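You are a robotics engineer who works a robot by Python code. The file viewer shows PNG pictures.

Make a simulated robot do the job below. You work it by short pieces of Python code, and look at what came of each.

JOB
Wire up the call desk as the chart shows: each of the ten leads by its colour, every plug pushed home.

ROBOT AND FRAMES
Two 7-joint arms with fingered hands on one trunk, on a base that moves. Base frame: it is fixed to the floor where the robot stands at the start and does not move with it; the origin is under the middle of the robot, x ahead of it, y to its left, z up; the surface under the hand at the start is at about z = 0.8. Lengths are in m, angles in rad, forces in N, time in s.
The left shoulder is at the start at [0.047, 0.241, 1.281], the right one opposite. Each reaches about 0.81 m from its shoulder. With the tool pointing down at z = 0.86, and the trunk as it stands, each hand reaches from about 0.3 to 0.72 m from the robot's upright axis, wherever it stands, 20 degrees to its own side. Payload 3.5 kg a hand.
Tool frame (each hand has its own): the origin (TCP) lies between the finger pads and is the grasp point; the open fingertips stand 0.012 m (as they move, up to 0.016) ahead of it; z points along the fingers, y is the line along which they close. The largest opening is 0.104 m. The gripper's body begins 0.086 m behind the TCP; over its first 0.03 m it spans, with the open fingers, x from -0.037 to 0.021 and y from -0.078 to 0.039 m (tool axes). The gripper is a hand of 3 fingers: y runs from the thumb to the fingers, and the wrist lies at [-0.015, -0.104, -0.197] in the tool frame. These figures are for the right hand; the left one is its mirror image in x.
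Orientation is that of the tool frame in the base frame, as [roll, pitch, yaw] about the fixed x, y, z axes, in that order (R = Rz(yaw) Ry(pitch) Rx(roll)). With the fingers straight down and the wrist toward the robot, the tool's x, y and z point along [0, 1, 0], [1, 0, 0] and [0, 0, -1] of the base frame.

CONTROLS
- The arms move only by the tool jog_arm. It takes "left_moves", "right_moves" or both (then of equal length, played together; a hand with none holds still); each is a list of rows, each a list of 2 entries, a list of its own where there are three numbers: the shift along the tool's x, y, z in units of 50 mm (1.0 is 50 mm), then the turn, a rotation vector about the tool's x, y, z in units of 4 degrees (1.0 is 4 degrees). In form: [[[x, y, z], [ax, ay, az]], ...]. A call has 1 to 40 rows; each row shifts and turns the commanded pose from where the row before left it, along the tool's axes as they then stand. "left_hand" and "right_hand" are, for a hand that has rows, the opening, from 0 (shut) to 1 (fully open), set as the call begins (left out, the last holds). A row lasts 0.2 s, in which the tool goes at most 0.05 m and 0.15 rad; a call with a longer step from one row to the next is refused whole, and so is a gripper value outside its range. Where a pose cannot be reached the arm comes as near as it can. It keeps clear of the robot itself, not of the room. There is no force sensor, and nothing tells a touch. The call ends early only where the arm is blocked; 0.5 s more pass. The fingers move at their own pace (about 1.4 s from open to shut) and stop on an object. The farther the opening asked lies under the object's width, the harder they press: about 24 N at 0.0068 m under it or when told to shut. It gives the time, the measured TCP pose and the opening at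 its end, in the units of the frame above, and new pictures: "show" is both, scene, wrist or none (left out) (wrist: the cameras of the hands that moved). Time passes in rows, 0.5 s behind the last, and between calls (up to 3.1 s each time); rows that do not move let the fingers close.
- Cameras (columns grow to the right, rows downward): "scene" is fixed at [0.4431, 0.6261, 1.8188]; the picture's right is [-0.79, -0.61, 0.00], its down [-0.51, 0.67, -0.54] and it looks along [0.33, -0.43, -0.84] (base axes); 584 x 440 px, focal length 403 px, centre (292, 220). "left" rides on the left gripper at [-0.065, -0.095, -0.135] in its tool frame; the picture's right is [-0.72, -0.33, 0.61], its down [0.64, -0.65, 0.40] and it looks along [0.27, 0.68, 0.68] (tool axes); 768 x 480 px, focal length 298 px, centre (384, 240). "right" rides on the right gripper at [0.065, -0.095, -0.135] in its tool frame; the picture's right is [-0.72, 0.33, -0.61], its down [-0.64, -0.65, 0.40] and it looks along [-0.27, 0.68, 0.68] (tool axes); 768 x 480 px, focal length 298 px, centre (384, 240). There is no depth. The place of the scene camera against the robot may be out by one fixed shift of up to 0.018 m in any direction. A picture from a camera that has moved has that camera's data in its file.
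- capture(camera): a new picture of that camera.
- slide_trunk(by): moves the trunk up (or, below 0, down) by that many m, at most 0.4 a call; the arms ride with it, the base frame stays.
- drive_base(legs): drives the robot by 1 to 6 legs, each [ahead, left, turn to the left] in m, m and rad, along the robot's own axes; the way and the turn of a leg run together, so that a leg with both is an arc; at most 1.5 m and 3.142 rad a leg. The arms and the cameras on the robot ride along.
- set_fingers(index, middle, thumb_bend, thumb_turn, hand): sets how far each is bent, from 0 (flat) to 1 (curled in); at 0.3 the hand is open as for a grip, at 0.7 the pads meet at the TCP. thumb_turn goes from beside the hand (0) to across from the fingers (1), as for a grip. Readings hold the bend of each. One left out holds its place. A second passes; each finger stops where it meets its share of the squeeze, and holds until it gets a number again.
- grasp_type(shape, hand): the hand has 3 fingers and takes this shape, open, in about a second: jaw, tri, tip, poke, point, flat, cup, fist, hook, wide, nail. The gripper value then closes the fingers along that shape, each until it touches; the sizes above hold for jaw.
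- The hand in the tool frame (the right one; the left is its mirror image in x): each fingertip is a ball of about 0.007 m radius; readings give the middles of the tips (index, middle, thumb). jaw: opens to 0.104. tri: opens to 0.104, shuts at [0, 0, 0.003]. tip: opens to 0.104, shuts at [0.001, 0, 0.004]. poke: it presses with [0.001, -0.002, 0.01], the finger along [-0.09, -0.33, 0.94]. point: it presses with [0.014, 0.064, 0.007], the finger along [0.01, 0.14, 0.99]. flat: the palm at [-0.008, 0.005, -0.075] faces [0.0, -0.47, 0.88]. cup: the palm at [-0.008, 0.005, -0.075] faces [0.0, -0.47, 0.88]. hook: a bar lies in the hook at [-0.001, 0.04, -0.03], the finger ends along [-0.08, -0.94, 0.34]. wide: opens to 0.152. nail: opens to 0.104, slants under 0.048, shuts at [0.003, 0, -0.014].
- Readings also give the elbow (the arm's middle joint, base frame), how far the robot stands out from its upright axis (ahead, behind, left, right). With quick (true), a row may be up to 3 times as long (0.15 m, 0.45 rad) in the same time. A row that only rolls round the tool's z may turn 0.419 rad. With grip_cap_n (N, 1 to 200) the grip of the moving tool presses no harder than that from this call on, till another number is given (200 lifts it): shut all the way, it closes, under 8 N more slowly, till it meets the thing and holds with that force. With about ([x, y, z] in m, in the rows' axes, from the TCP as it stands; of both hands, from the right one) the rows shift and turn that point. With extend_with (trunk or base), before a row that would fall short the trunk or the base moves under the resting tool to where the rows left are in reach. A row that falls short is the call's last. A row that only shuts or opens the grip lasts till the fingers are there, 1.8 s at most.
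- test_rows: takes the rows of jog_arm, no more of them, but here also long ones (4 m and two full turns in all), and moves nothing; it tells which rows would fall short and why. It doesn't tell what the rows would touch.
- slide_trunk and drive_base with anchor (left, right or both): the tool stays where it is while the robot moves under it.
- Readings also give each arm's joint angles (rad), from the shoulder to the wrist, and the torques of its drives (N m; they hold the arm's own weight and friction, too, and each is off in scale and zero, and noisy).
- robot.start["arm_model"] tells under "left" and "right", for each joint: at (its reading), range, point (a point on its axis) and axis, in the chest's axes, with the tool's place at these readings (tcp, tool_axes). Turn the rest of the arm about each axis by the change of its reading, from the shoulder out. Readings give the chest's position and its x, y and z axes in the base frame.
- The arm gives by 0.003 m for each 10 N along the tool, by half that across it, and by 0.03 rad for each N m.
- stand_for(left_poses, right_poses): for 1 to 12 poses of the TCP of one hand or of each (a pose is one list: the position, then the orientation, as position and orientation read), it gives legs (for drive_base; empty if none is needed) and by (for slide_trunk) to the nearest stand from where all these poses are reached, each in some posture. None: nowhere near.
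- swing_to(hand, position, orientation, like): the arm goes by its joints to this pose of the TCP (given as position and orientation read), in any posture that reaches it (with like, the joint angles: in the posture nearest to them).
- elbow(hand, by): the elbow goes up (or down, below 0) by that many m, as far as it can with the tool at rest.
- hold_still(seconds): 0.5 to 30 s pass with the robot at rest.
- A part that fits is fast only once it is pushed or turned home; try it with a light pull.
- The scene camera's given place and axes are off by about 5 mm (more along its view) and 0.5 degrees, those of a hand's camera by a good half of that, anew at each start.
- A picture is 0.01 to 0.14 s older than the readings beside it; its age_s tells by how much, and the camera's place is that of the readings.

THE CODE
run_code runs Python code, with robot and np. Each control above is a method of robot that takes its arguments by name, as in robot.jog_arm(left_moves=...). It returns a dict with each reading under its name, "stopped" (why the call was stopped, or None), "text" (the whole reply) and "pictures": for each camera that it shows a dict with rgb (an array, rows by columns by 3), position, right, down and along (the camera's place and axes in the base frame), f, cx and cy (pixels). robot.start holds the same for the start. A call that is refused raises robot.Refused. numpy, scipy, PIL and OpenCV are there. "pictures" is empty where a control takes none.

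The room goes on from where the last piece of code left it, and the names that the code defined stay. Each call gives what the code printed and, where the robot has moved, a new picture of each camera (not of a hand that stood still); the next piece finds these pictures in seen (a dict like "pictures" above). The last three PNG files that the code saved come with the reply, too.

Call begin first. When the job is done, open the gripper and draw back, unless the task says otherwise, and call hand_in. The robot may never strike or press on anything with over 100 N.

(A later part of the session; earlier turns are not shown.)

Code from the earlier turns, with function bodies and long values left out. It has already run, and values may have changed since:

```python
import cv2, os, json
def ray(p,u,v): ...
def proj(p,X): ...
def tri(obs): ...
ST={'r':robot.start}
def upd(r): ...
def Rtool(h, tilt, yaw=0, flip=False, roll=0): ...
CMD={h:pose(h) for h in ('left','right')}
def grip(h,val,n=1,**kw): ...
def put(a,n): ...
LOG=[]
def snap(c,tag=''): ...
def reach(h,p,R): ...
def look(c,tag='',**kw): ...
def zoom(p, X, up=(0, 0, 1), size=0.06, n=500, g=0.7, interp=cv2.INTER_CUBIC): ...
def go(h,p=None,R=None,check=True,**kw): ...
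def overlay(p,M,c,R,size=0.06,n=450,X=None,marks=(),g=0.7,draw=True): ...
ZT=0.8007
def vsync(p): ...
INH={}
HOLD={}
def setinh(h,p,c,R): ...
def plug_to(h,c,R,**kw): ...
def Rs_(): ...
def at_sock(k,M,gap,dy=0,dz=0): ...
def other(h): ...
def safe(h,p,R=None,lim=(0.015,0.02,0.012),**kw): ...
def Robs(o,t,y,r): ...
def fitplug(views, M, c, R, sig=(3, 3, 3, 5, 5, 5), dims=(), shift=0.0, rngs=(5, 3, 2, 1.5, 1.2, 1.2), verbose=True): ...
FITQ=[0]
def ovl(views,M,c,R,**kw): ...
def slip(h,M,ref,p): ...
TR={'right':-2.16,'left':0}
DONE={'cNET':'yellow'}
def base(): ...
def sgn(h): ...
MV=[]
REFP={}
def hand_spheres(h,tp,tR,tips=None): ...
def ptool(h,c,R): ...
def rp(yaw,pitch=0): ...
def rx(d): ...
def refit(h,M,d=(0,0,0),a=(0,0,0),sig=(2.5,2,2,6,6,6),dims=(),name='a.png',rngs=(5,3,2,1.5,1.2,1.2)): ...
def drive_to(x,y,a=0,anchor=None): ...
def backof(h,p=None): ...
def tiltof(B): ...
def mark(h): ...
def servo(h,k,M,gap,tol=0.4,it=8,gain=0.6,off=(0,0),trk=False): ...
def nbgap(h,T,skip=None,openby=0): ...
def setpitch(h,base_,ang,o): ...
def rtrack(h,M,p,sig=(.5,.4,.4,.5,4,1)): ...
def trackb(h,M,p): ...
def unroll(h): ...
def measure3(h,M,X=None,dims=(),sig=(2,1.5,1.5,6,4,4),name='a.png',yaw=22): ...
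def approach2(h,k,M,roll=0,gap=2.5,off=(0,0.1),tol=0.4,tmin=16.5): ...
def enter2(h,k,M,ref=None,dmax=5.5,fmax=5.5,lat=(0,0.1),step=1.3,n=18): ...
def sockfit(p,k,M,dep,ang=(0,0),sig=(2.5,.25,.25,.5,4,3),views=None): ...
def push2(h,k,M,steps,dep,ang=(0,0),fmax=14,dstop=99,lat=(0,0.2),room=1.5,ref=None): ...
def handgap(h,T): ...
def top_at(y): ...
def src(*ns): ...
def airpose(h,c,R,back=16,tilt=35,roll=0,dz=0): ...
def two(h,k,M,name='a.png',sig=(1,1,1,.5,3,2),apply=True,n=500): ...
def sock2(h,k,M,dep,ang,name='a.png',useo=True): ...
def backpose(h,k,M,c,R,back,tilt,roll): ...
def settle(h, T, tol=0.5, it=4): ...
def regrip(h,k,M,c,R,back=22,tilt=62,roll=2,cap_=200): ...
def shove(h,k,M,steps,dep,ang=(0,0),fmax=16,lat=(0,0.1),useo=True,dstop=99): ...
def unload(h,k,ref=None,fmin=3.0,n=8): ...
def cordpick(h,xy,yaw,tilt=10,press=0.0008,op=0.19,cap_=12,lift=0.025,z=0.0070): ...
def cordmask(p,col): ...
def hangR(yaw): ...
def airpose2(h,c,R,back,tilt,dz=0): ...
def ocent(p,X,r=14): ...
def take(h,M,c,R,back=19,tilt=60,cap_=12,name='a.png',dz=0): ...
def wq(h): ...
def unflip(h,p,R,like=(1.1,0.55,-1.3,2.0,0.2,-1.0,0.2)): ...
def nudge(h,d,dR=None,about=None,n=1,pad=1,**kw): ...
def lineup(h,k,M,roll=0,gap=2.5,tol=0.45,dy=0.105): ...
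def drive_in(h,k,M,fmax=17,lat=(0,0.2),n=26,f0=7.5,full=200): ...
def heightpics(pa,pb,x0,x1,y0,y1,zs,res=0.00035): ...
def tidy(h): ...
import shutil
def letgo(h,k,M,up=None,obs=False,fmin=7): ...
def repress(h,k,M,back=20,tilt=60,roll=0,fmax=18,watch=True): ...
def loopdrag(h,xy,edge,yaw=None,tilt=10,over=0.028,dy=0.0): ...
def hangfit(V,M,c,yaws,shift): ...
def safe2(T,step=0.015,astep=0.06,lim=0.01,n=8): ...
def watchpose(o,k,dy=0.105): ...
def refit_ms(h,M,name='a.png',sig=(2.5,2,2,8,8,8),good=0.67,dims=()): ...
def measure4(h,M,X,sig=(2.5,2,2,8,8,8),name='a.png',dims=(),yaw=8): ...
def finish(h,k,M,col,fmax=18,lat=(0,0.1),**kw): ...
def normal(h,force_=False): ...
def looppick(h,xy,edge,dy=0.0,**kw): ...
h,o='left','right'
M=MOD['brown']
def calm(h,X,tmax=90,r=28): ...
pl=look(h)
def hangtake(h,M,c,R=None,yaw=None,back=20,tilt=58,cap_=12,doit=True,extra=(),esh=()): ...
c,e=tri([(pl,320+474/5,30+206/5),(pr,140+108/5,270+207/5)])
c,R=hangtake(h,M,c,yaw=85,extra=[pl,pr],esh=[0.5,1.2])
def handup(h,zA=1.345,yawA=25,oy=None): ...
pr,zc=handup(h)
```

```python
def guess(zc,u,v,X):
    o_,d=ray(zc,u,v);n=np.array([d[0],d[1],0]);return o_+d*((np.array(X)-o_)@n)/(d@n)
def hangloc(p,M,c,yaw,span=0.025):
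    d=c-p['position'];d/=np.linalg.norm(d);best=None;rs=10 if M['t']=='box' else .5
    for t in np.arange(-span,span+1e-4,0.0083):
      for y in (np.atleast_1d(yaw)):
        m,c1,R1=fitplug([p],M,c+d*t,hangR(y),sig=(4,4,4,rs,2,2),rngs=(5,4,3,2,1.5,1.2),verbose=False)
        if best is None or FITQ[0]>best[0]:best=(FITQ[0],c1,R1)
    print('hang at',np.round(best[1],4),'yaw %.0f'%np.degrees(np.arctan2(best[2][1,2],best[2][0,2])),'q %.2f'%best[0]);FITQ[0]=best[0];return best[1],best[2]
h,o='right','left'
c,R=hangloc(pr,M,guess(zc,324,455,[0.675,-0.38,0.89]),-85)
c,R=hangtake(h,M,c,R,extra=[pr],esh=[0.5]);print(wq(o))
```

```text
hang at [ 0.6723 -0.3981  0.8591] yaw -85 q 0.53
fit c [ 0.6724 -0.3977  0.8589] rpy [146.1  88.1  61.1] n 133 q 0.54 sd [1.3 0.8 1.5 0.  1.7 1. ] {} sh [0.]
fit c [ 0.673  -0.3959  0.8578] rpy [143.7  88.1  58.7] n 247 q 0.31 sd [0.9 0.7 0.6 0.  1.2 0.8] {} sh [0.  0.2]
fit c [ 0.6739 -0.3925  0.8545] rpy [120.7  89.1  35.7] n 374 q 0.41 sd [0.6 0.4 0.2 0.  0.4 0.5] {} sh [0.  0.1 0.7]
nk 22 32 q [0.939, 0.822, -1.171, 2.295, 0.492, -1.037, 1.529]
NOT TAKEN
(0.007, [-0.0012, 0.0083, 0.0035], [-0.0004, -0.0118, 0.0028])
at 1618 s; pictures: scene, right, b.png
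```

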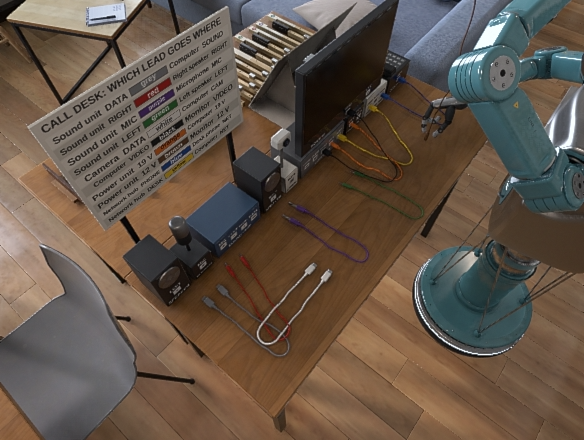

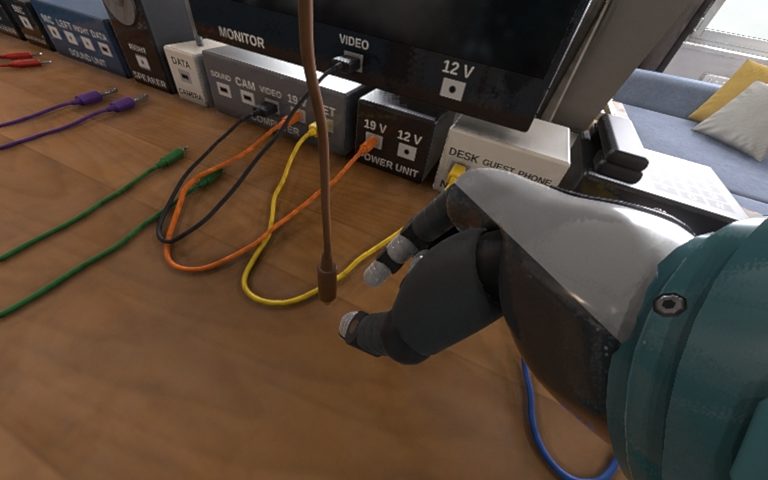

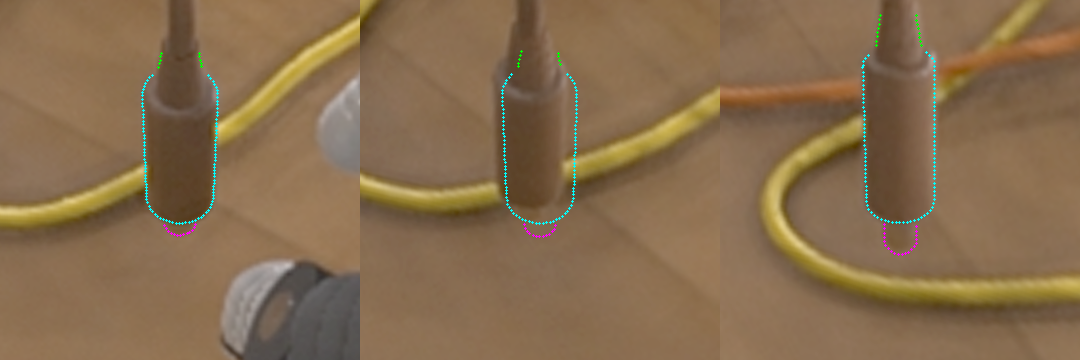

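```python
def sample_swing(h,M,c,R,n=5):
    C=[]
    for dt in (0.5,0.7,0.6,0.9,0.55,0.8,0.65)[:n]:
        upd(robot.hold_still(seconds=dt));p=look(h)
        m,c1,R1=fitplug([p],M,c,R,sig=(0.7,2,2,.5 if M['t']!='box' else 5,1,1),rngs=(4,3,2,1.5,1.2),verbose=False);C.append(np.r_[R.T@(c1-R1[:,0]*0.02-c+R[:,0]*0.02)*1e3,FITQ[0]])
    C=np.array(C);print(np.round(C,2));return C,p
C,p=sample_swing(h,M,c,R,6)
```

```text
[[ 0.15  0.01 -0.01  0.66]
 [ 0.28 -0.04 -0.01  0.65]
 [ 0.13 -0.02  0.02  0.68]
 [ 0.22 -0.03  0.    0.65]
 [ 0.13 -0.02 -0.02  0.66]
 [ 0.17  0.04 -0.01  0.66]]
at 1623 s; pictures: scene
```

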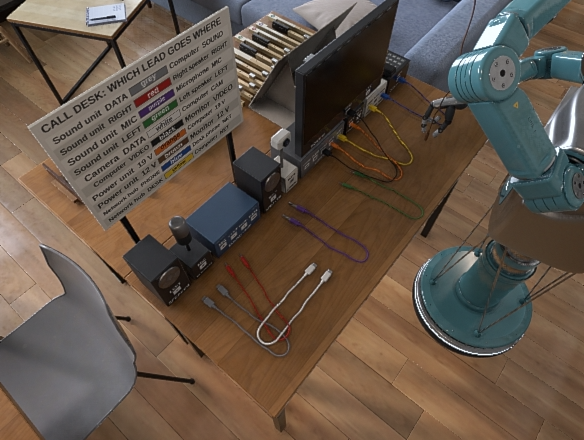

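```python
Vv=[q for q in LOG if q['cam']=='right' and q['r']['clock']>1612.9][:4];print([(q['id'],q['r']['clock'],q['nk']) for q in Vv if 'nk' in q])
pm=[q for q in LOG if q['cam']=='right' and 1613.5<q['r']['clock']<1617.5 and 'nk' in q][0]
def hangms(V,M,c,R,sh,span=0.012):
    d=c-V[0]['position'];d/=np.linalg.norm(d);best=None;rs=6 if M['t']=='box' else .5
    for t in np.arange(-span,span+1e-4,0.004):
        m,c1,R1=fitplug(V,M,c+d*t,R,sig=(3,3,3,rs,2,2),shift=sh,rngs=(5,4,3,2,1.5,1.2),verbose=False)
        if best is None or FITQ[0]>best[0]:best=(FITQ[0],c1,R1)
    FITQ[0]=best[0];print('hang',np.round(best[1],4),'q %.2f'%best[0]);return best[1],best[2]
c,R=hangms([p,pm,pr],M,c,R,[0,0.3,0.5]);put(ovl([p,pm,pr],M,c,R,n=400,g=0.6),'b.png')
```

```text
[(833, 1616.6, 22), (834, 1618.2, 32), (835, 1618.7, 32), (836, 1619.4, 32)]
hang [ 0.6732 -0.3928  0.8555] q 0.49
at 1623 s; pictures: b.png
```

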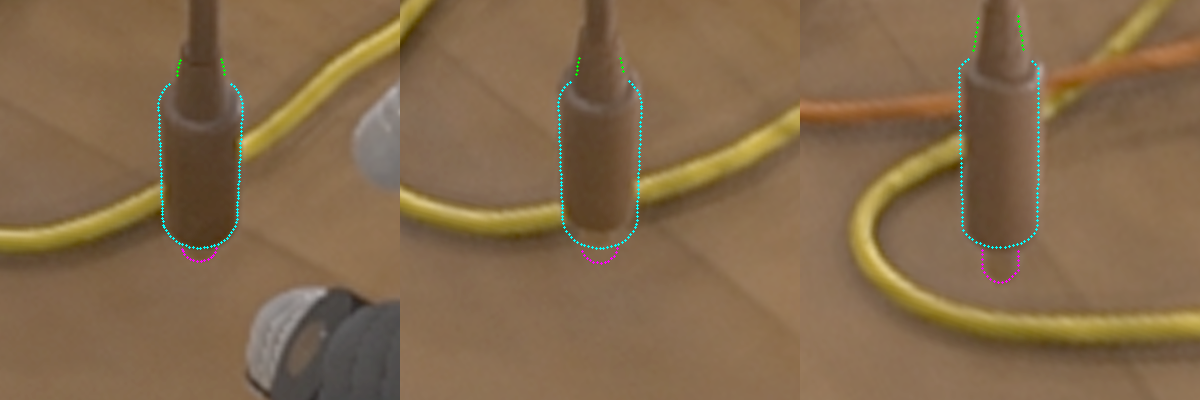

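```python
def take(h,M,c,R,back=20,tilt=58,cap_=12,name='a.png',dz=0):
    rs=4 if M['t']=='box' else .5
    T=airpose2(h,c,R,back,tilt,dz)
    go(h,T[0]+R[:,2]*0.005,T[1],step=0.005,pad=2);p=look(h)
    if p['nk']>=8:vsync(p)
    m,c1,R1=fitplug([p],M,c,R,sig=(0.7,0.7,1.5,rs,0.7,0.7),rngs=(3,2,1.5,1.2),verbose=False);d=R.T@(c1-R1[:,0]*0.02-c+R[:,0]*0.02)*1e3;print('recheck',np.round(d,2),'q %.2f'%FITQ[0])
    if FITQ[0]>0.4 and np.abs(d).max()<3.5:c=c+R@d*1e-3;T=airpose2(h,c,R,back,tilt,dz)
    go(h,*T,step=0.002,pad=1);p0,e=settle(h,T,tol=0.35);print('err',np.round(R.T@e,2),p0['nk'])
    r=grip(h,0,n=6,grip_cap_n=cap_);p1=look(h);setinh(h,p1,c,R);HOLD[h]=M
    print('w',r[h+'_gripper_width'],r[h+'_fingertips'][0],r[h+'_fingertips'][2])
    if name:put(np.hstack([overlay(q,M,c,R,n=400,g=0.6) for q in (p,p0,p1)]),name)
    return p0,p1
m,c,R=fitplug([p,pr],M,c,R,sig=(2,2,2,.5,2,2),shift=[0,1.0],rngs=(3,2,1.5,1.2))
p0,p1=take(h,M,c,R);print(wq(o))
```

```text
fit c [ 0.6738 -0.3925  0.8545] rpy [124.6  89.   39.6] n 257 q 0.58 sd [0.9 0.5 0.3 0.  0.4 0.5] {} sh [0.  0.8]
recheck [ 0.22  0.01 -0.09] q 0.69
err [ 0.39  0.25 -0.25] 26
w 0.0048 [0.0009, 0.0089, 0.0043] [-0.0006, -0.0129, 0.0023]
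(0.0058, [-0.001, 0.0086, 0.0037], [-0.0014, -0.0124, 0.0027])
at 1630 s; pictures: scene, right, a.png
```

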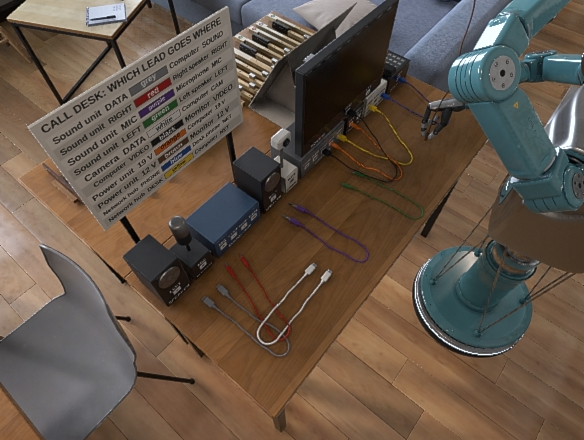

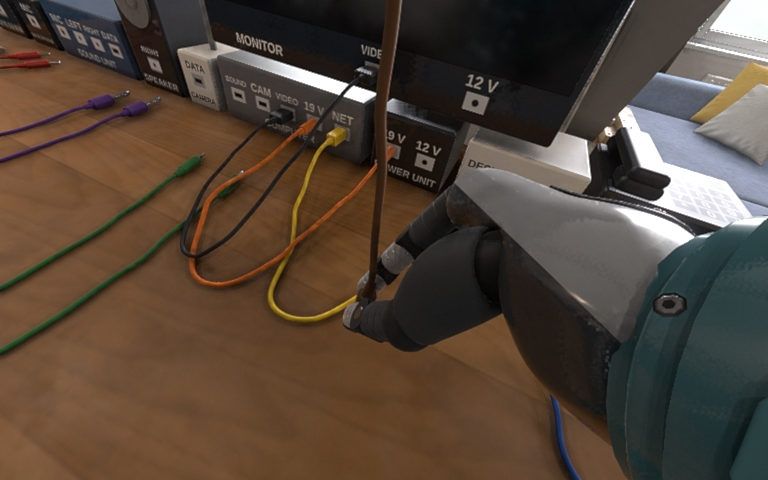

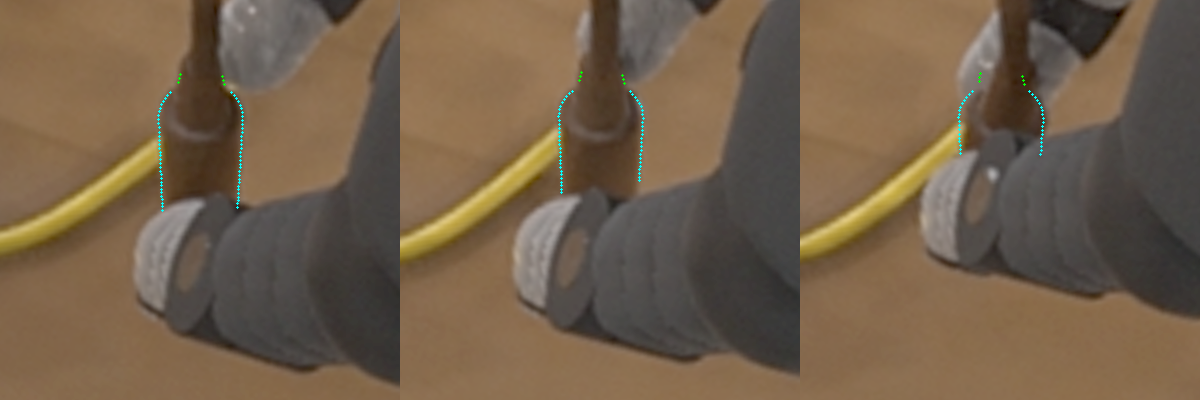

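```python
def levelboth(hi):
    lo=other(hi);b=base();s=sgn(hi)
    def P(x,y,z):return [x+b[0]-0.238,b[1]+s*y,z]
    safe2({hi:ptool(hi,P(0.73,0.16,1.22),rp(s*12,0)),lo:ptool(lo,P(0.70,-0.08,0.97),rp(-s*55,55))},step=0.012,astep=0.05)
    safe2({hi:ptool(hi,P(0.76,0.14,1.03),rp(0,0)),lo:ptool(lo,P(0.76,-0.09,1.0),rp(0,0))},step=0.012,astep=0.05)
    print(wq('left'),wq('right'),ST['r']['left_joint angles'],ST['r']['right_joint angles'])
levelboth('left')
m,c,R=measure4(h,M,[0.755,-0.41,0.92]);print(wq(o))
```

```text
(0.0067, [-0.001, 0.0086, 0.0037], [-0.001, -0.0118, 0.0021]) (0.0051, [0.0021, 0.0091, 0.0042], [0.0, -0.0129, 0.0028]) [1.473, 1.134, -1.293, 2.429, 0.761, -0.766, -0.356] [1.506, 0.923, -1.456, 2.393, 0.506, -0.864, -0.143]
nk [43, 35, 23]
starts 10.2 s
fit c [ 0.7545 -0.4122  0.9206] rpy [-0.4  2.4  4.5] n 518 q 0.66 sd [0.3 0.3 0.2 0.  0.3 0.3] {} sh [0.  0.9 0.6]
in hand (roll,pitch,yaw vs tilt 35): [-1.3 25.1 -3.2] [-9.8 -2.5 20.1]
(0.0045, [0.0021, 0.0091, 0.0042], [0.0007, -0.0125, 0.0025]) tilt 60.1 back 20.1
(0.0061, [-0.0022, 0.0082, 0.0042], [-0.0019, -0.0119, 0.003])
at 1651 s; pictures: scene, right, left, a.png
```

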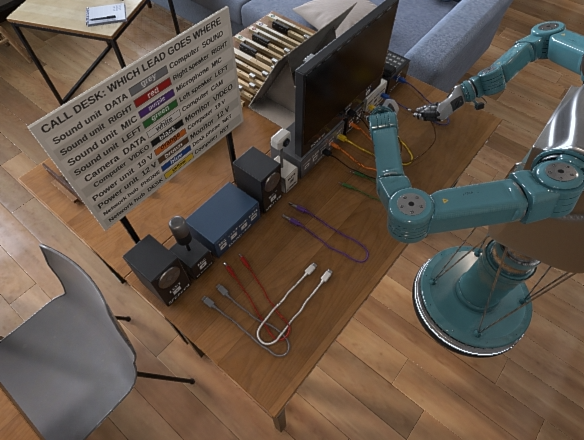

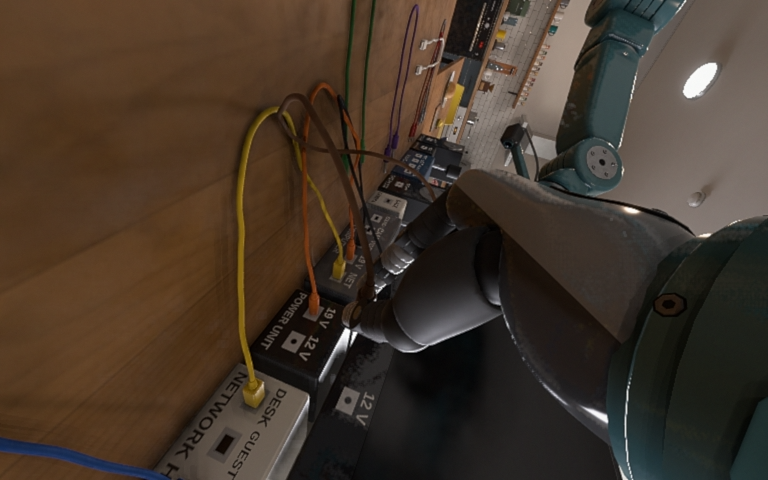

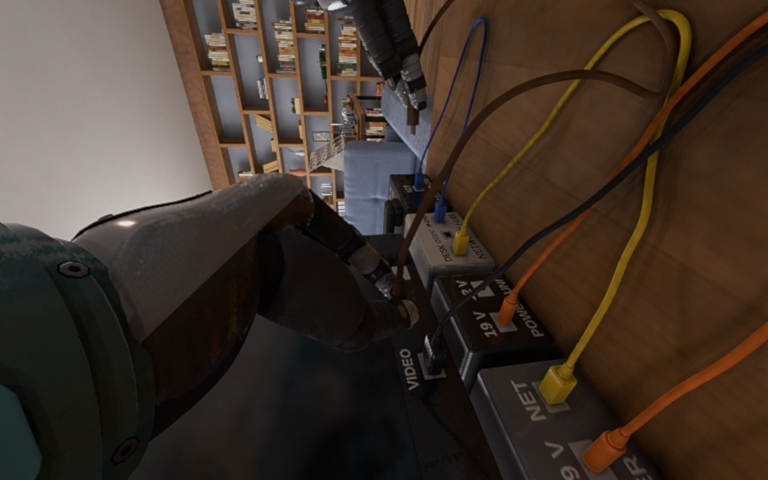

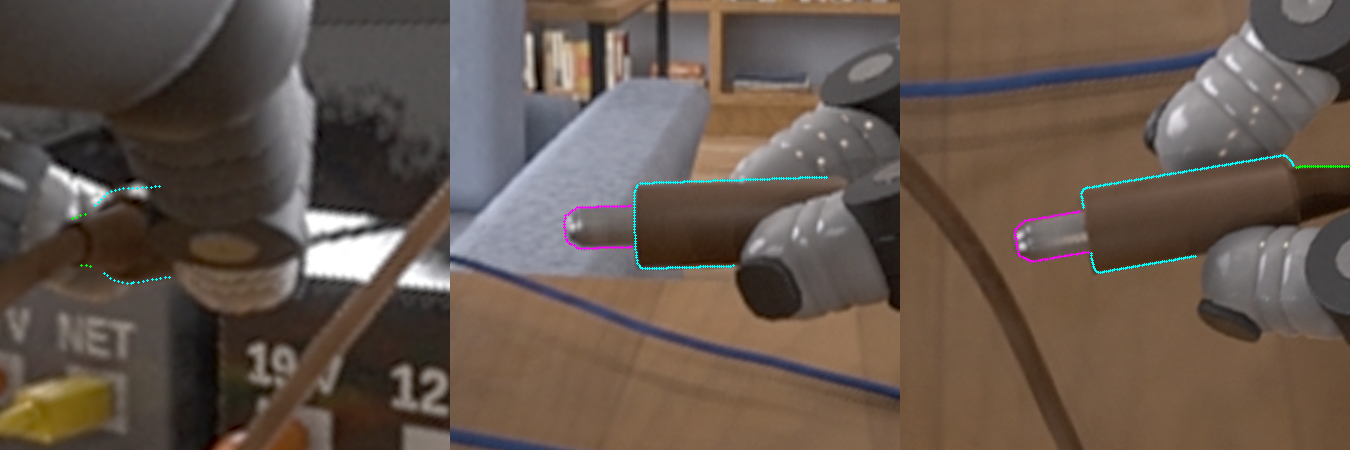

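```python
def lineup(h,k,M,roll=0,gap=2.5,tol=0.45,dy=0.105,dz=0.0,watch=True):
    o=other(h);Rt=Rs_()@rx(roll)
    if M['t']!='box':unroll(h)
    if watch:
        wp,wR=watchpose(o,k,dy);safe(o,wp+[0,0,dz],wR,lim=(0.010,0.018,0.006))
    T=ptool(h,at_sock(k,M,-M['l']),Rt);Q,r=hand_spheres(h,*T,tips=ST['r'][h+'_fingertips'])
    print('at home: neighbours',nbgap(h,T,openby=0.004),'face %.1f'%handgap(h,T),'desk %.1f'%(((Q[:,2]-r).min()-ZT)*1e3))
    safe(h,*ptool(h,at_sock(k,M,30,dz=22),Rt),step=0.012,astep=0.05,lim=(0.0,0.006,0.004))
    p=look(h)
    if p['nk']>=8:vsync(p)
    plug_to(h,at_sock(k,M,8),Rt,step=0.008,pad=1);p=look(h)
    if p['nk']>=8:vsync(p)
    plug_to(h,at_sock(k,M,gap+0.8),Rt,step=0.004,pad=1)
    print('q',ST['r'][h+'_joint angles'],'slip',np.round(slip(h,M,MV[0],p)[0],2))
    p,d=servo(h,k,M,gap,tol=tol,it=4,off=(0,0.1));REFP[h]=p;TR[h]=d[0]
    return two(h,k,M,apply=False,name='b.png')
k='p12'
p,po=lineup(h,k,M,roll=-7,dz=0.05,dy=0.09)
finish(h,k,M,'brown');print(wq(o))
```

```text
at home: neighbours {'cNET': 75.0, 'hDESK': 24.1, 'p19': 9.6, 'mVIDEO': 56.9} face 11.9 desk 28.8
q [1.323, 0.379, -1.588, 1.51, 0.291, -0.527, -0.283] slip [ 0.17 -0.17]
  servo [-3.7   0.16 -0.81] [0.3 0.2] 17 sd 0.08 
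  servo [-3.7   0.42  0.3 ] [0.2 0.2] 20 sd 0.08 
two: tip [-3.    0.42 -0.42] [0.9 0.4] q 0.45 was [-3.7   0.43  0.3 ] w 0.0044
tool [-2.3  0.1  0.2] F [ 2.4  1.9 -1.3] w 0.0044 x 0.0021 0.0007 span 21.6 16
tool [-0.9  0.   0. ] F [ 1.9  1.6 -1. ] w 0.0044 x 0.0021 0.0007 span 21.6 18
tool [ 0.4 -0.1  0.1] F [ 2.3  1.7 -1. ] w 0.0044 x 0.0021 0.002 span 21.6 18
tool [ 1.6 -0.4  0. ] F [ 4.8  2.5 -1.7] w 0.0041 x 0.0021 0.0001 span 22.5 16
tool [2.7 0.1 0.1] F [ 4.8  1.7 -0.8] w 0.0036 x 0.0026 0.0008 span 19.7 17
tool [ 3.8  0.1 -0.1] F [ 8.1  3.1 -1.1] w 0.003 x 0.0023 0.0008 span 18.5 19
tool [ 4.9  0.4 -0.1] F [ 9.3  3.3 -1.2] w 0.003 x 0.0023 0.0008 span 18.5 18
tool [ 6.1  0.7 -0.2] F [12.5  3.8 -1.3] w 0.0031 x 0.0023 0.0008 span 18.5 17
tool [ 7.   0.7 -0.3] F [13.8  3.3 -0.9] w 0.0031 x 0.0023 0.0008 span 18.5 19
tool [10.7  0.3 -0.1] F [13.5  4.3 -2.1] w 0.0031 x 0.0021 0.0008 span 19.1 17
tool [11.2  0.2 -0.3] F [14.2  2.5  0.4] w 0.0031 x 0.0016 0.0008 span 18.6 17
tool [11.6  0.3 -0.4] F [19.6  4.5 -1.6] w 0.0031 x 0.0016 0.0022 span 18.7 17
force
  unload [19.6  4.5 -1.6]
  unload [11.5  1.5  0.4]
  unload [8.2 1.8 0.3]
p12 tip rel mm (in,left,up) [ 9.09  0.01 -0.04] roll,pitch(down+),yaw [0.  2.2 1.4]
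GAP 0.41 q 0.59 34 25
(0.0079, [-0.0016, 0.0084, 0.0046], [-0.0014, -0.0121, 0.0015])
at 1671 s; pictures: scene, right, left, b.png, a.png
```

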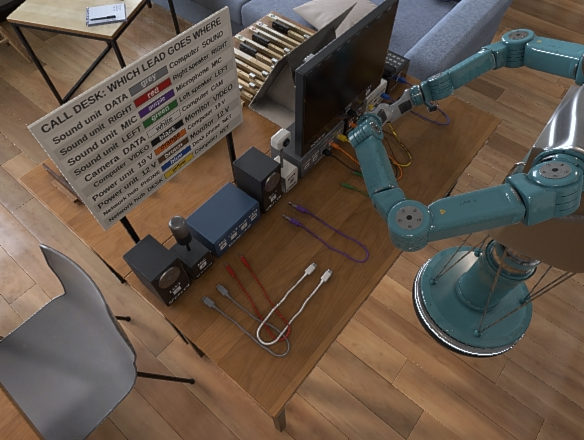

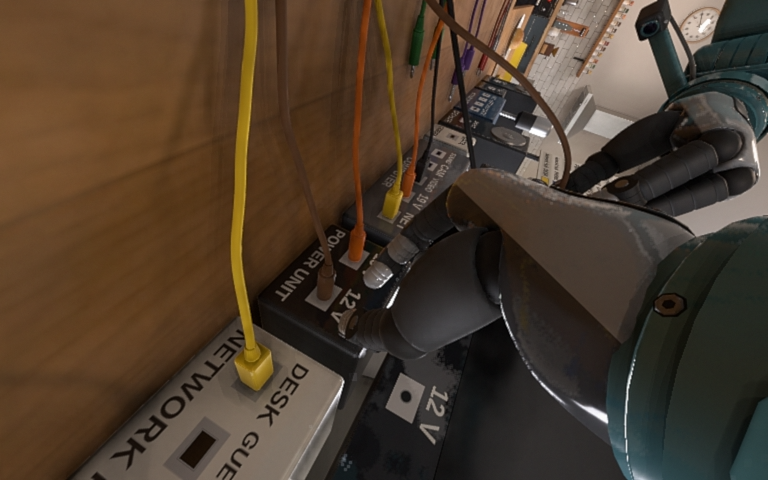

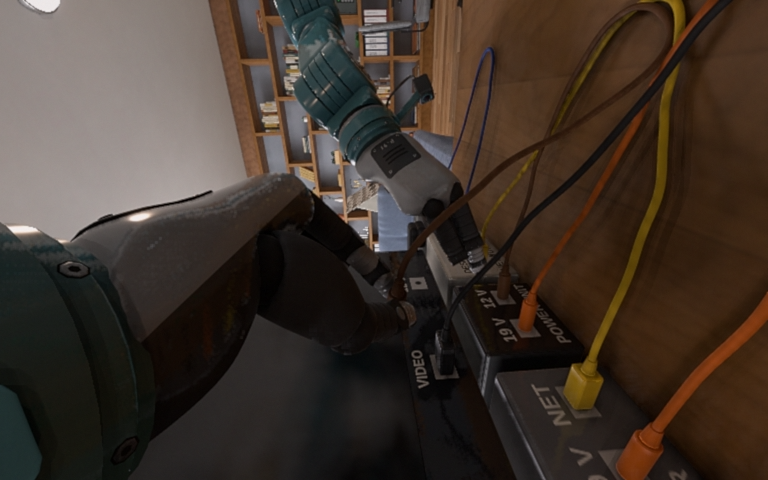

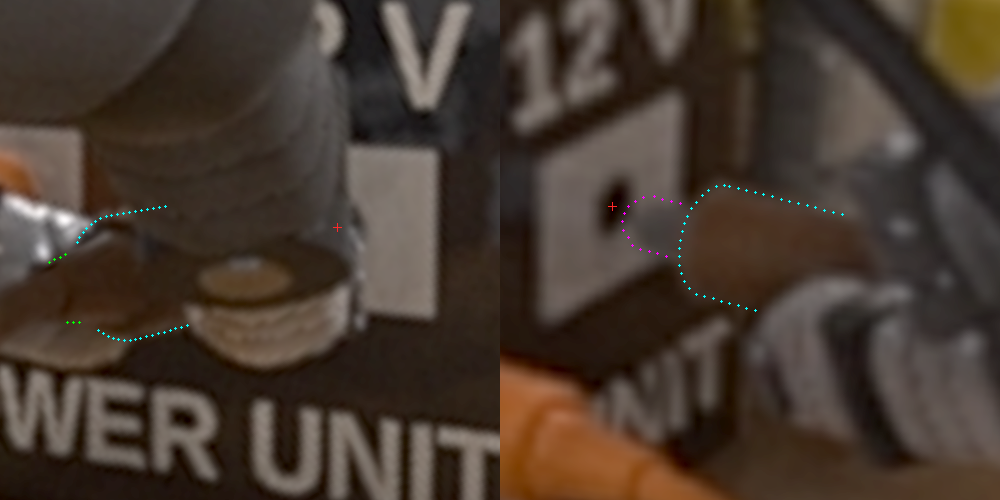

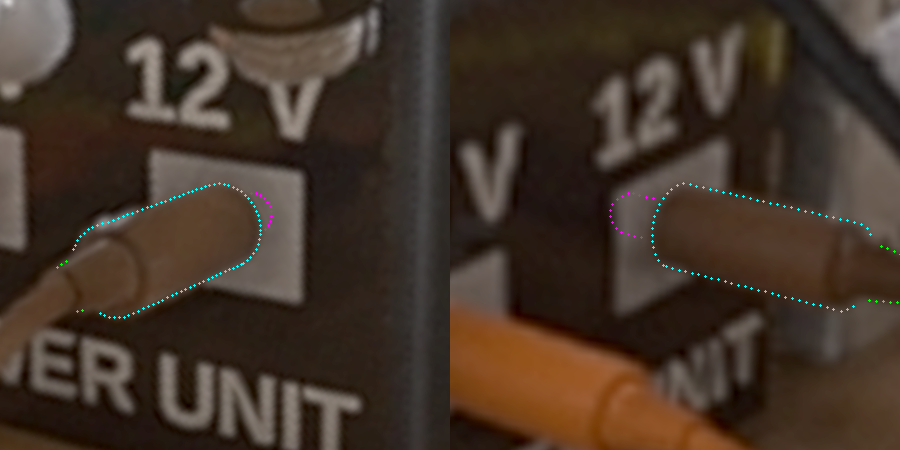

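```python
safe(h,[0.84,-0.47,0.93],Robs(h,48,-10,-10),lim=(0.004,0.012,0.006),step=0.015)
h,o='left','right'
m,c,R=measure4(h,M,[0.755,-0.385,0.945]);shutil.copy('a.png','c.png')
k='m12'
if FITQ[0]>0.5:
    p,po=lineup(h,k,M,roll=0)
    finish(h,k,M,'brown')
```

```text
nk [33, 33, 18]
starts 9.9 s
fit c [ 0.7535 -0.3842  0.9512] rpy [ -0.1 -11.5  -6.8] n 511 q 0.31 sd [0.3 0.4 0.2 0.  0.4 0.3] {} sh [0.  0.3 0.2]
in hand (roll,pitch,yaw vs tilt 35): [ 0.3 11.8  1.3] [12.2 -0.6 16.4]
(0.0079, [-0.0016, 0.0084, 0.0046], [-0.0014, -0.0121, 0.0015]) tilt 46.8 back 19.1
at 1684 s; pictures: scene, right, left, a.png, c.png
```

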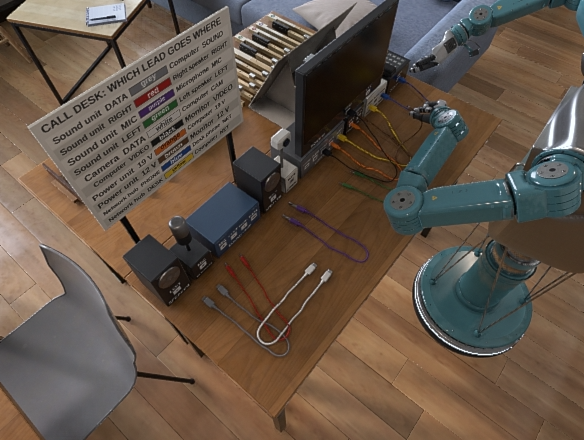

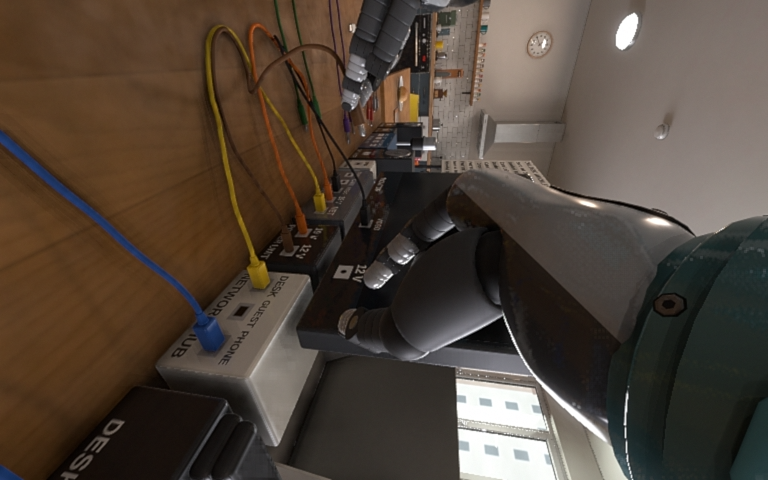

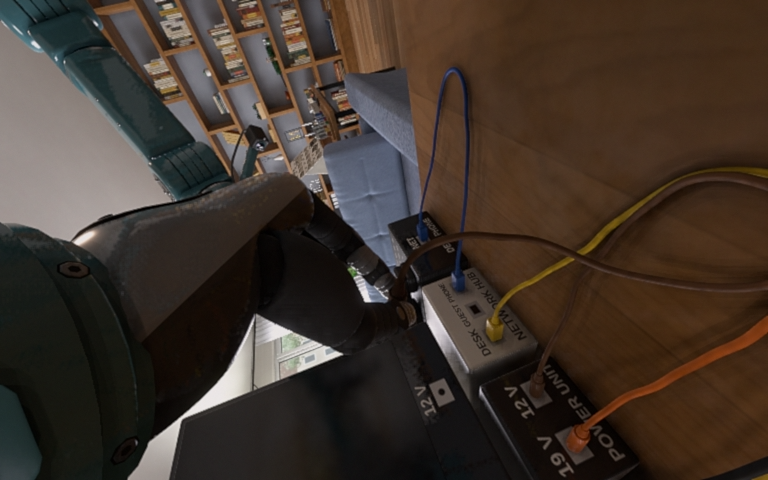

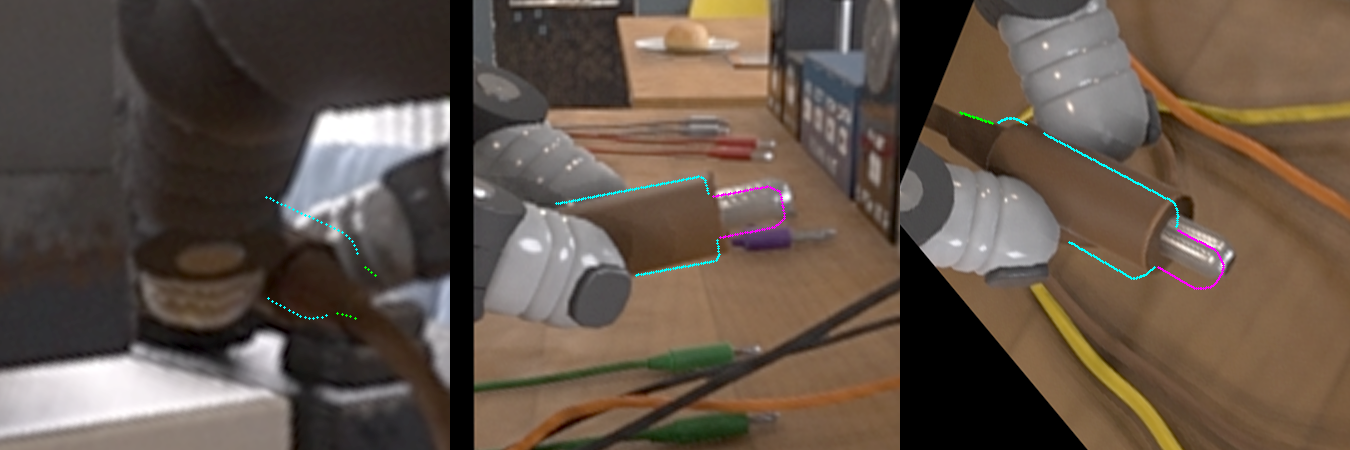

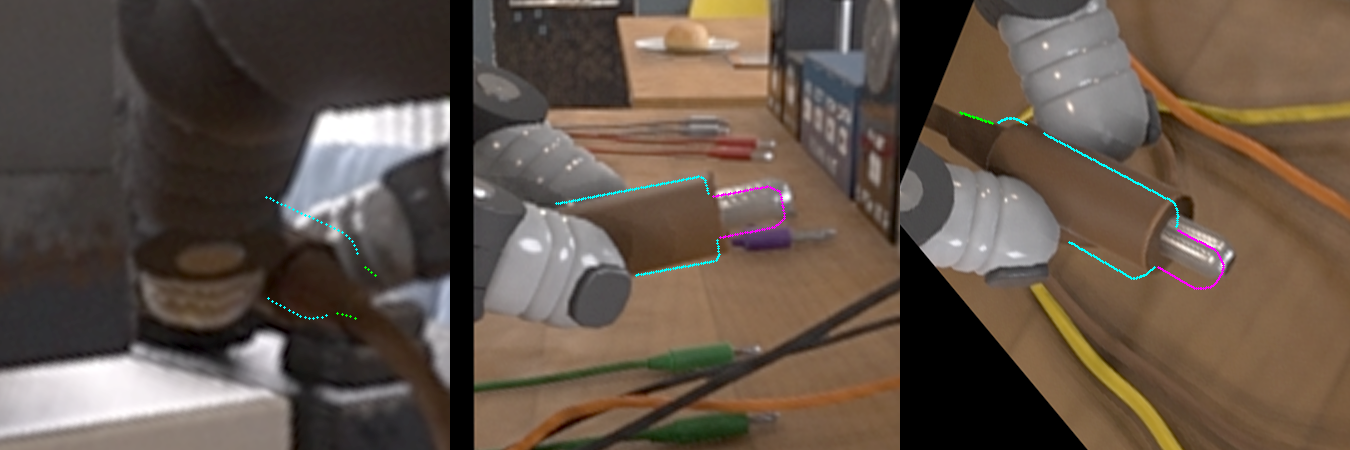

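```python
m,c,R=refit(h,M,d=(1.3,1.2,0.3),a=(0,-1,3),rngs=(3,2,1.5,1.2));print(tiltof(INH[h][1]),backof(h))
```

```text
fit c [ 0.7551 -0.3824  0.9513] rpy [ -0.4 -14.   -5.3] n 506 q 0.56 sd [0.3 0.3 0.2 0.  0.3 0.2] {} sh [0.  0.4 0.3]
in hand (roll,pitch,yaw vs tilt 35): [0.7 9.2 2.7] [12.9 -2.7 17.5]
44.19923142431353 20.434954667319737
at 1684 s; pictures: a.png
```

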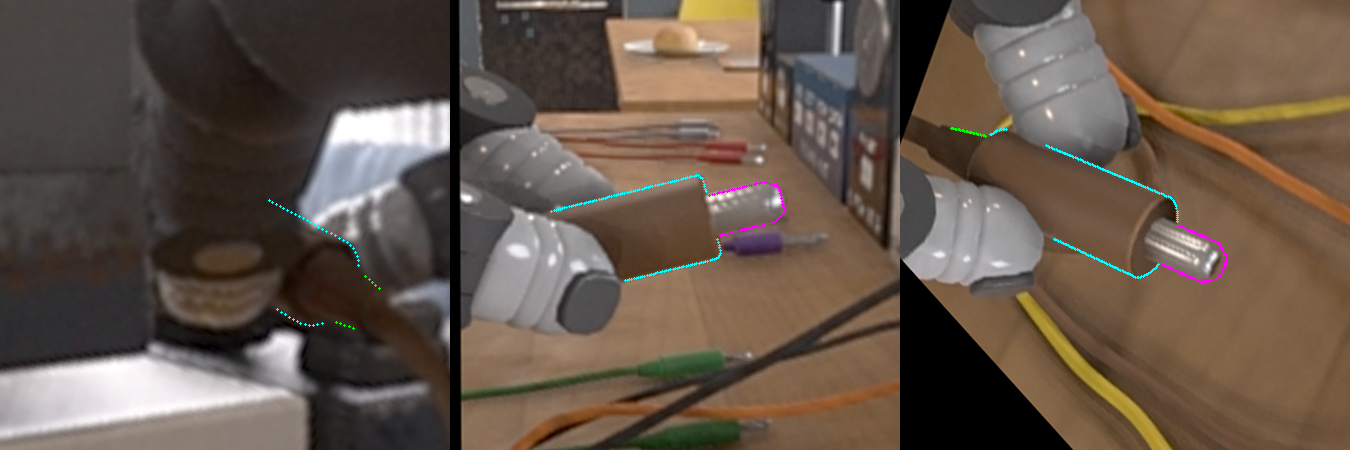

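```python
p,po=lineup(h,k,M,roll=0,dz=-0.015)
```

```text
at home: neighbours {'hDESK': 69.0, 'p19': 92.2, 'mVIDEO': 66.2, 'p12': 72.3} face 12.9 desk 113.6
q [1.454, 0.356, -1.375, 1.482, 1.033, -0.702, -0.7] slip [0.08 2.21]
  servo [-2.63  0.15  0.75] [0.2 0. ] 24 sd 0.13 
  servo [-2.17  0.56  0.68] [0.2 0. ] 26 sd 0.13 
  servo [-2.54  0.29 -0.13] [0.2 0.1] 24 sd 0.13 
two: tip [-2.06  0.37  0.74] [-0.4  0.7] q 0.56 was [-2.54  0.29 -0.13] w 0.008
at 1691 s; pictures: scene, right, left, b.png
```

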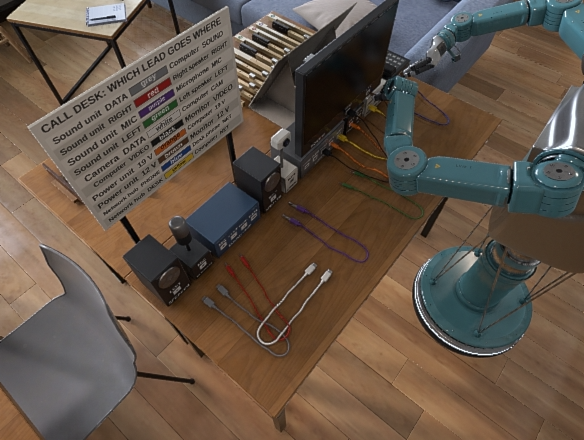

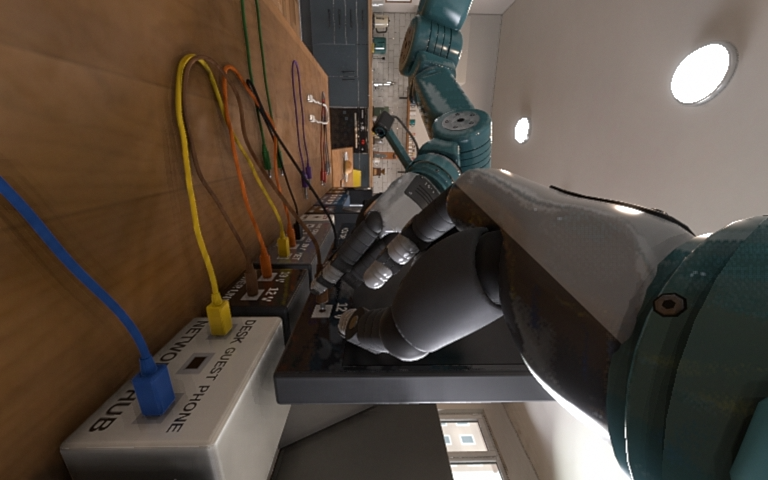

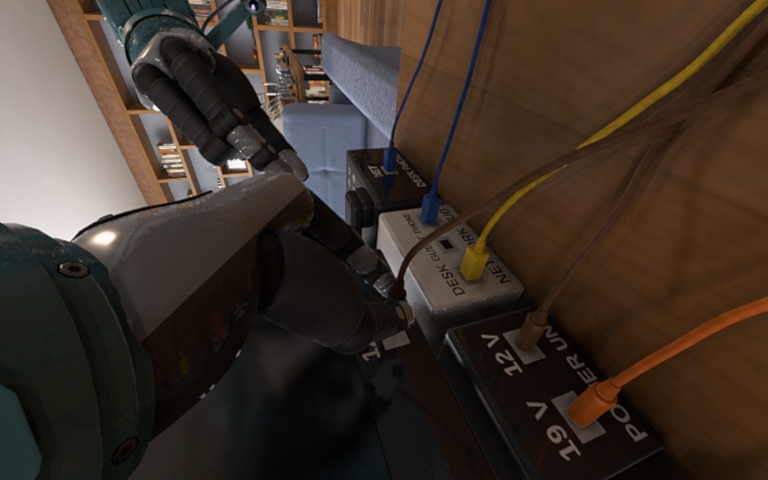

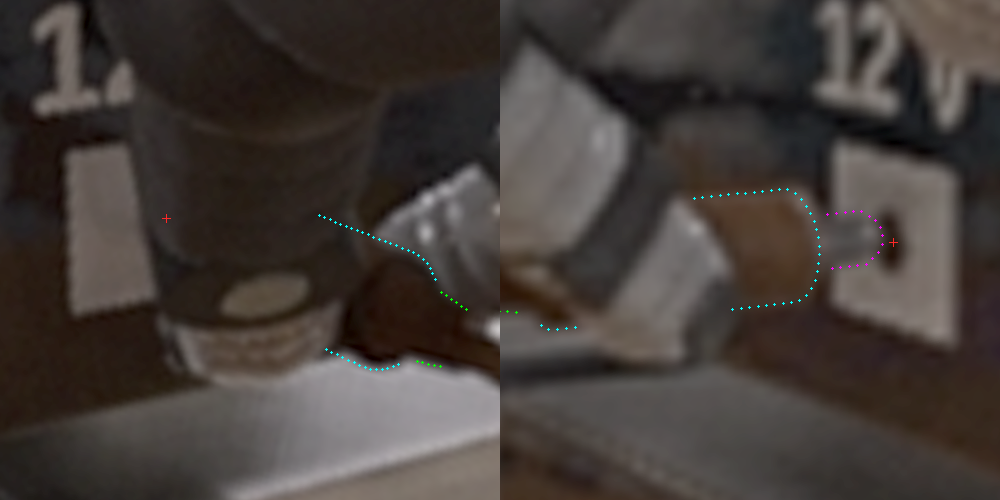

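```python
finish(h,k,M,'brown',lat=(0,-0.4))
```

```text
tool [-0.7 -0.  -0.5] F [-0.1  0.   0.3] w 0.008 x -0.0013 0.0005 span 20.2 26
tool [ 0.6  0.1 -0.6] F [ 0.4 -0.   0.7] w 0.008 x -0.0013 -0.0007 span 20.2 26
tool [ 1.5 -0.1 -0.6] F [ 1.2 -0.1  0.8] w 0.008 x -0.0013 -0.0007 span 20.2 26
tool [ 2.1 -0.3 -0.2] F [ 2.  -0.1  0.5] w 0.008 x -0.0013 -0.0007 span 20.2 25
tool [ 2.9 -0.4 -0.1] F [2.9 0.1 0.7] w 0.0079 x -0.0013 -0.0007 span 20.2 25
tool [ 4.4 -1.   0.5] F [ 4.8 -1.   0.3] w 0.006 x -0.0013 -0.0016 span 20.3 26
tool [ 5.7 -1.4 -0.2] F [ 6.8 -0.4  0.4] w 0.006 x -0.0013 -0.0016 span 20.3 25
tool [ 6.4 -1.1  0.3] F [8.1 0.6 0.7] w 0.006 x -0.0013 -0.0016 span 20.3 24
tool [ 7.3 -1.  -0. ] F [10.6  0.4  0.7] w 0.0063 x -0.0013 -0.0022 span 18.3 26
tool [11.   0.1 -0.5] F [8.8 0.6 0.4] w 0.0063 x -0.0013 -0.0022 span 18.3 22
tool [11.4  0.1 -0.7] F [11.8  0.3  0.3] w 0.0062 x -0.0013 -0.0022 span 18.3 23
tool [11.6 -0.  -0.7] F [15.1 -1.1  0.1] w 0.0061 x -0.0013 -0.0025 span 19.5 23
tool [13.5 -0.2  0.1] F [17.5 -3.4 -0.6] w 0.0065 x -0.0013 -0.0041 span 19.3 22
deep
STILL HELD 9.071539535619841 [-1.1766  2.6453] 0.45518166927218157
at 1699 s; pictures: scene, left, a.png
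```

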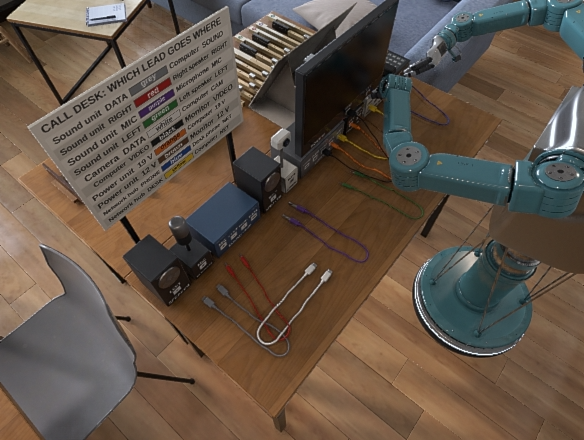

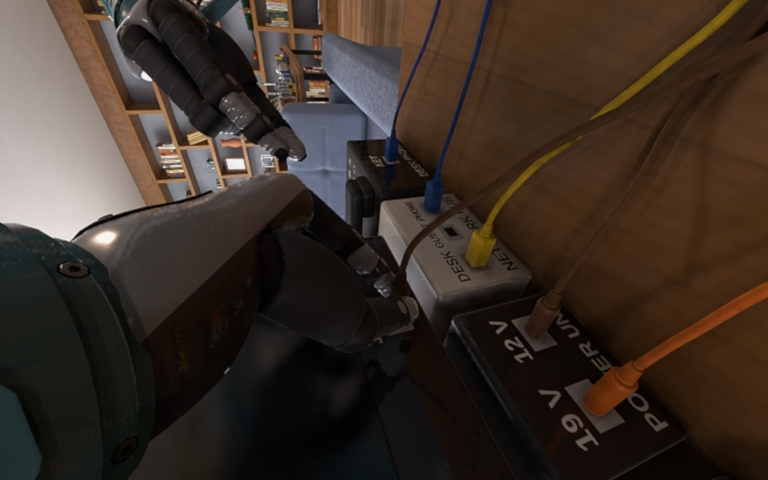

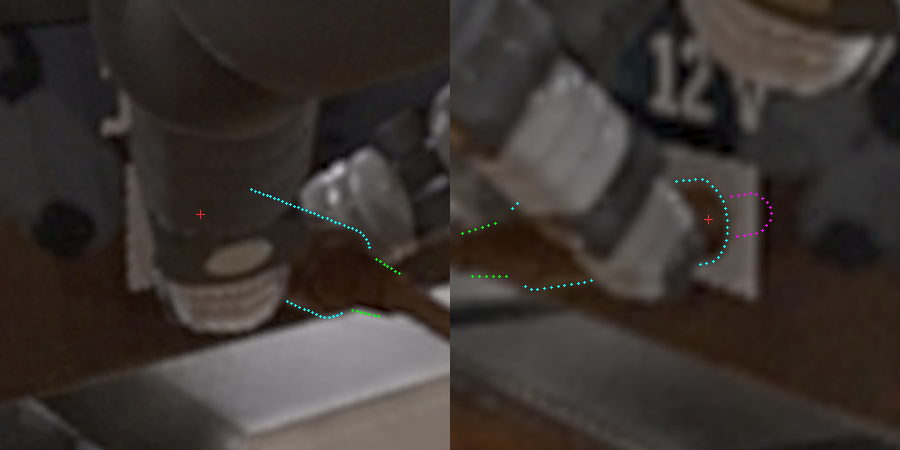

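```python
g=letgo(h,k,M);DONE[k]='brown';shutil.copy('a.png','c.png')
def retreat():
    for hh in('left','right'):
        p,R=CMD[hh];b=base()
        try:safe(hh,[min(p[0]-0.03,0.80),p[1]+sgn(hh)*0.03,max(p[2]+0.04,1.0)],lim=(0.002,0.012,0.004),step=0.02)
        except RuntimeError as e:print(hh,str(e)[:150]);safe(hh,p+[-0.03,0,0.04],lim=(0.002,0.012,0.004),step=0.02)
    drive_to(0.10,base()[1])
    for hh in('left','right'):
        b=base();p=np.array([b[0]+0.52,b[1]+sgn(hh)*0.20,1.02]);q=ST['r'][hh+'_joint angles']
        if q[5]<-0.1 and abs(q[4])<2.0 and reach(hh,p,Rtool(hh,30))[0]:safe(hh,p,Rtool(hh,30),grip=0.22)
        else:
            pp=CMD[hh][0]+[0,sgn(hh)*0.04,0.02]
            if reach(hh,pp,CMD[hh][1])[0]:safe(hh,pp)
            CMD['_'+hh]=1
    for hh in('left','right'):
        if CMD.pop('_'+hh,0):normal(hh,True)
retreat();drive_to(0.10,0.25)
print(ST['r']['left_joint angles'],ST['r']['right_joint angles'])
```

```text
unload [17.5 -3.4 -0.6]
  unload [ 9.7 -0.5 -0.9]
m12 tip rel mm (in,left,up) [ 9.2  -0.05  0.22] roll,pitch(down+),yaw [ 0.  -1.5 -0.4]
GAP 0.30 q 0.49 24 21
base [0.1028, -0.3653, 0.0]
[1.033, 0.963, -0.482, 2.073, 1.518, -1.347, -0.878] [-0.      0.0008 -0.0002]
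base [0.0998, 0.2528, -0.003]
[1.546, 1.089, -1.162, 1.991, 1.663, -1.019, -0.873] [1.035, 0.962, -0.483, 2.066, 1.524, -1.349, -0.888]
at 1719 s; pictures: scene, right, left, a.png, c.png
```

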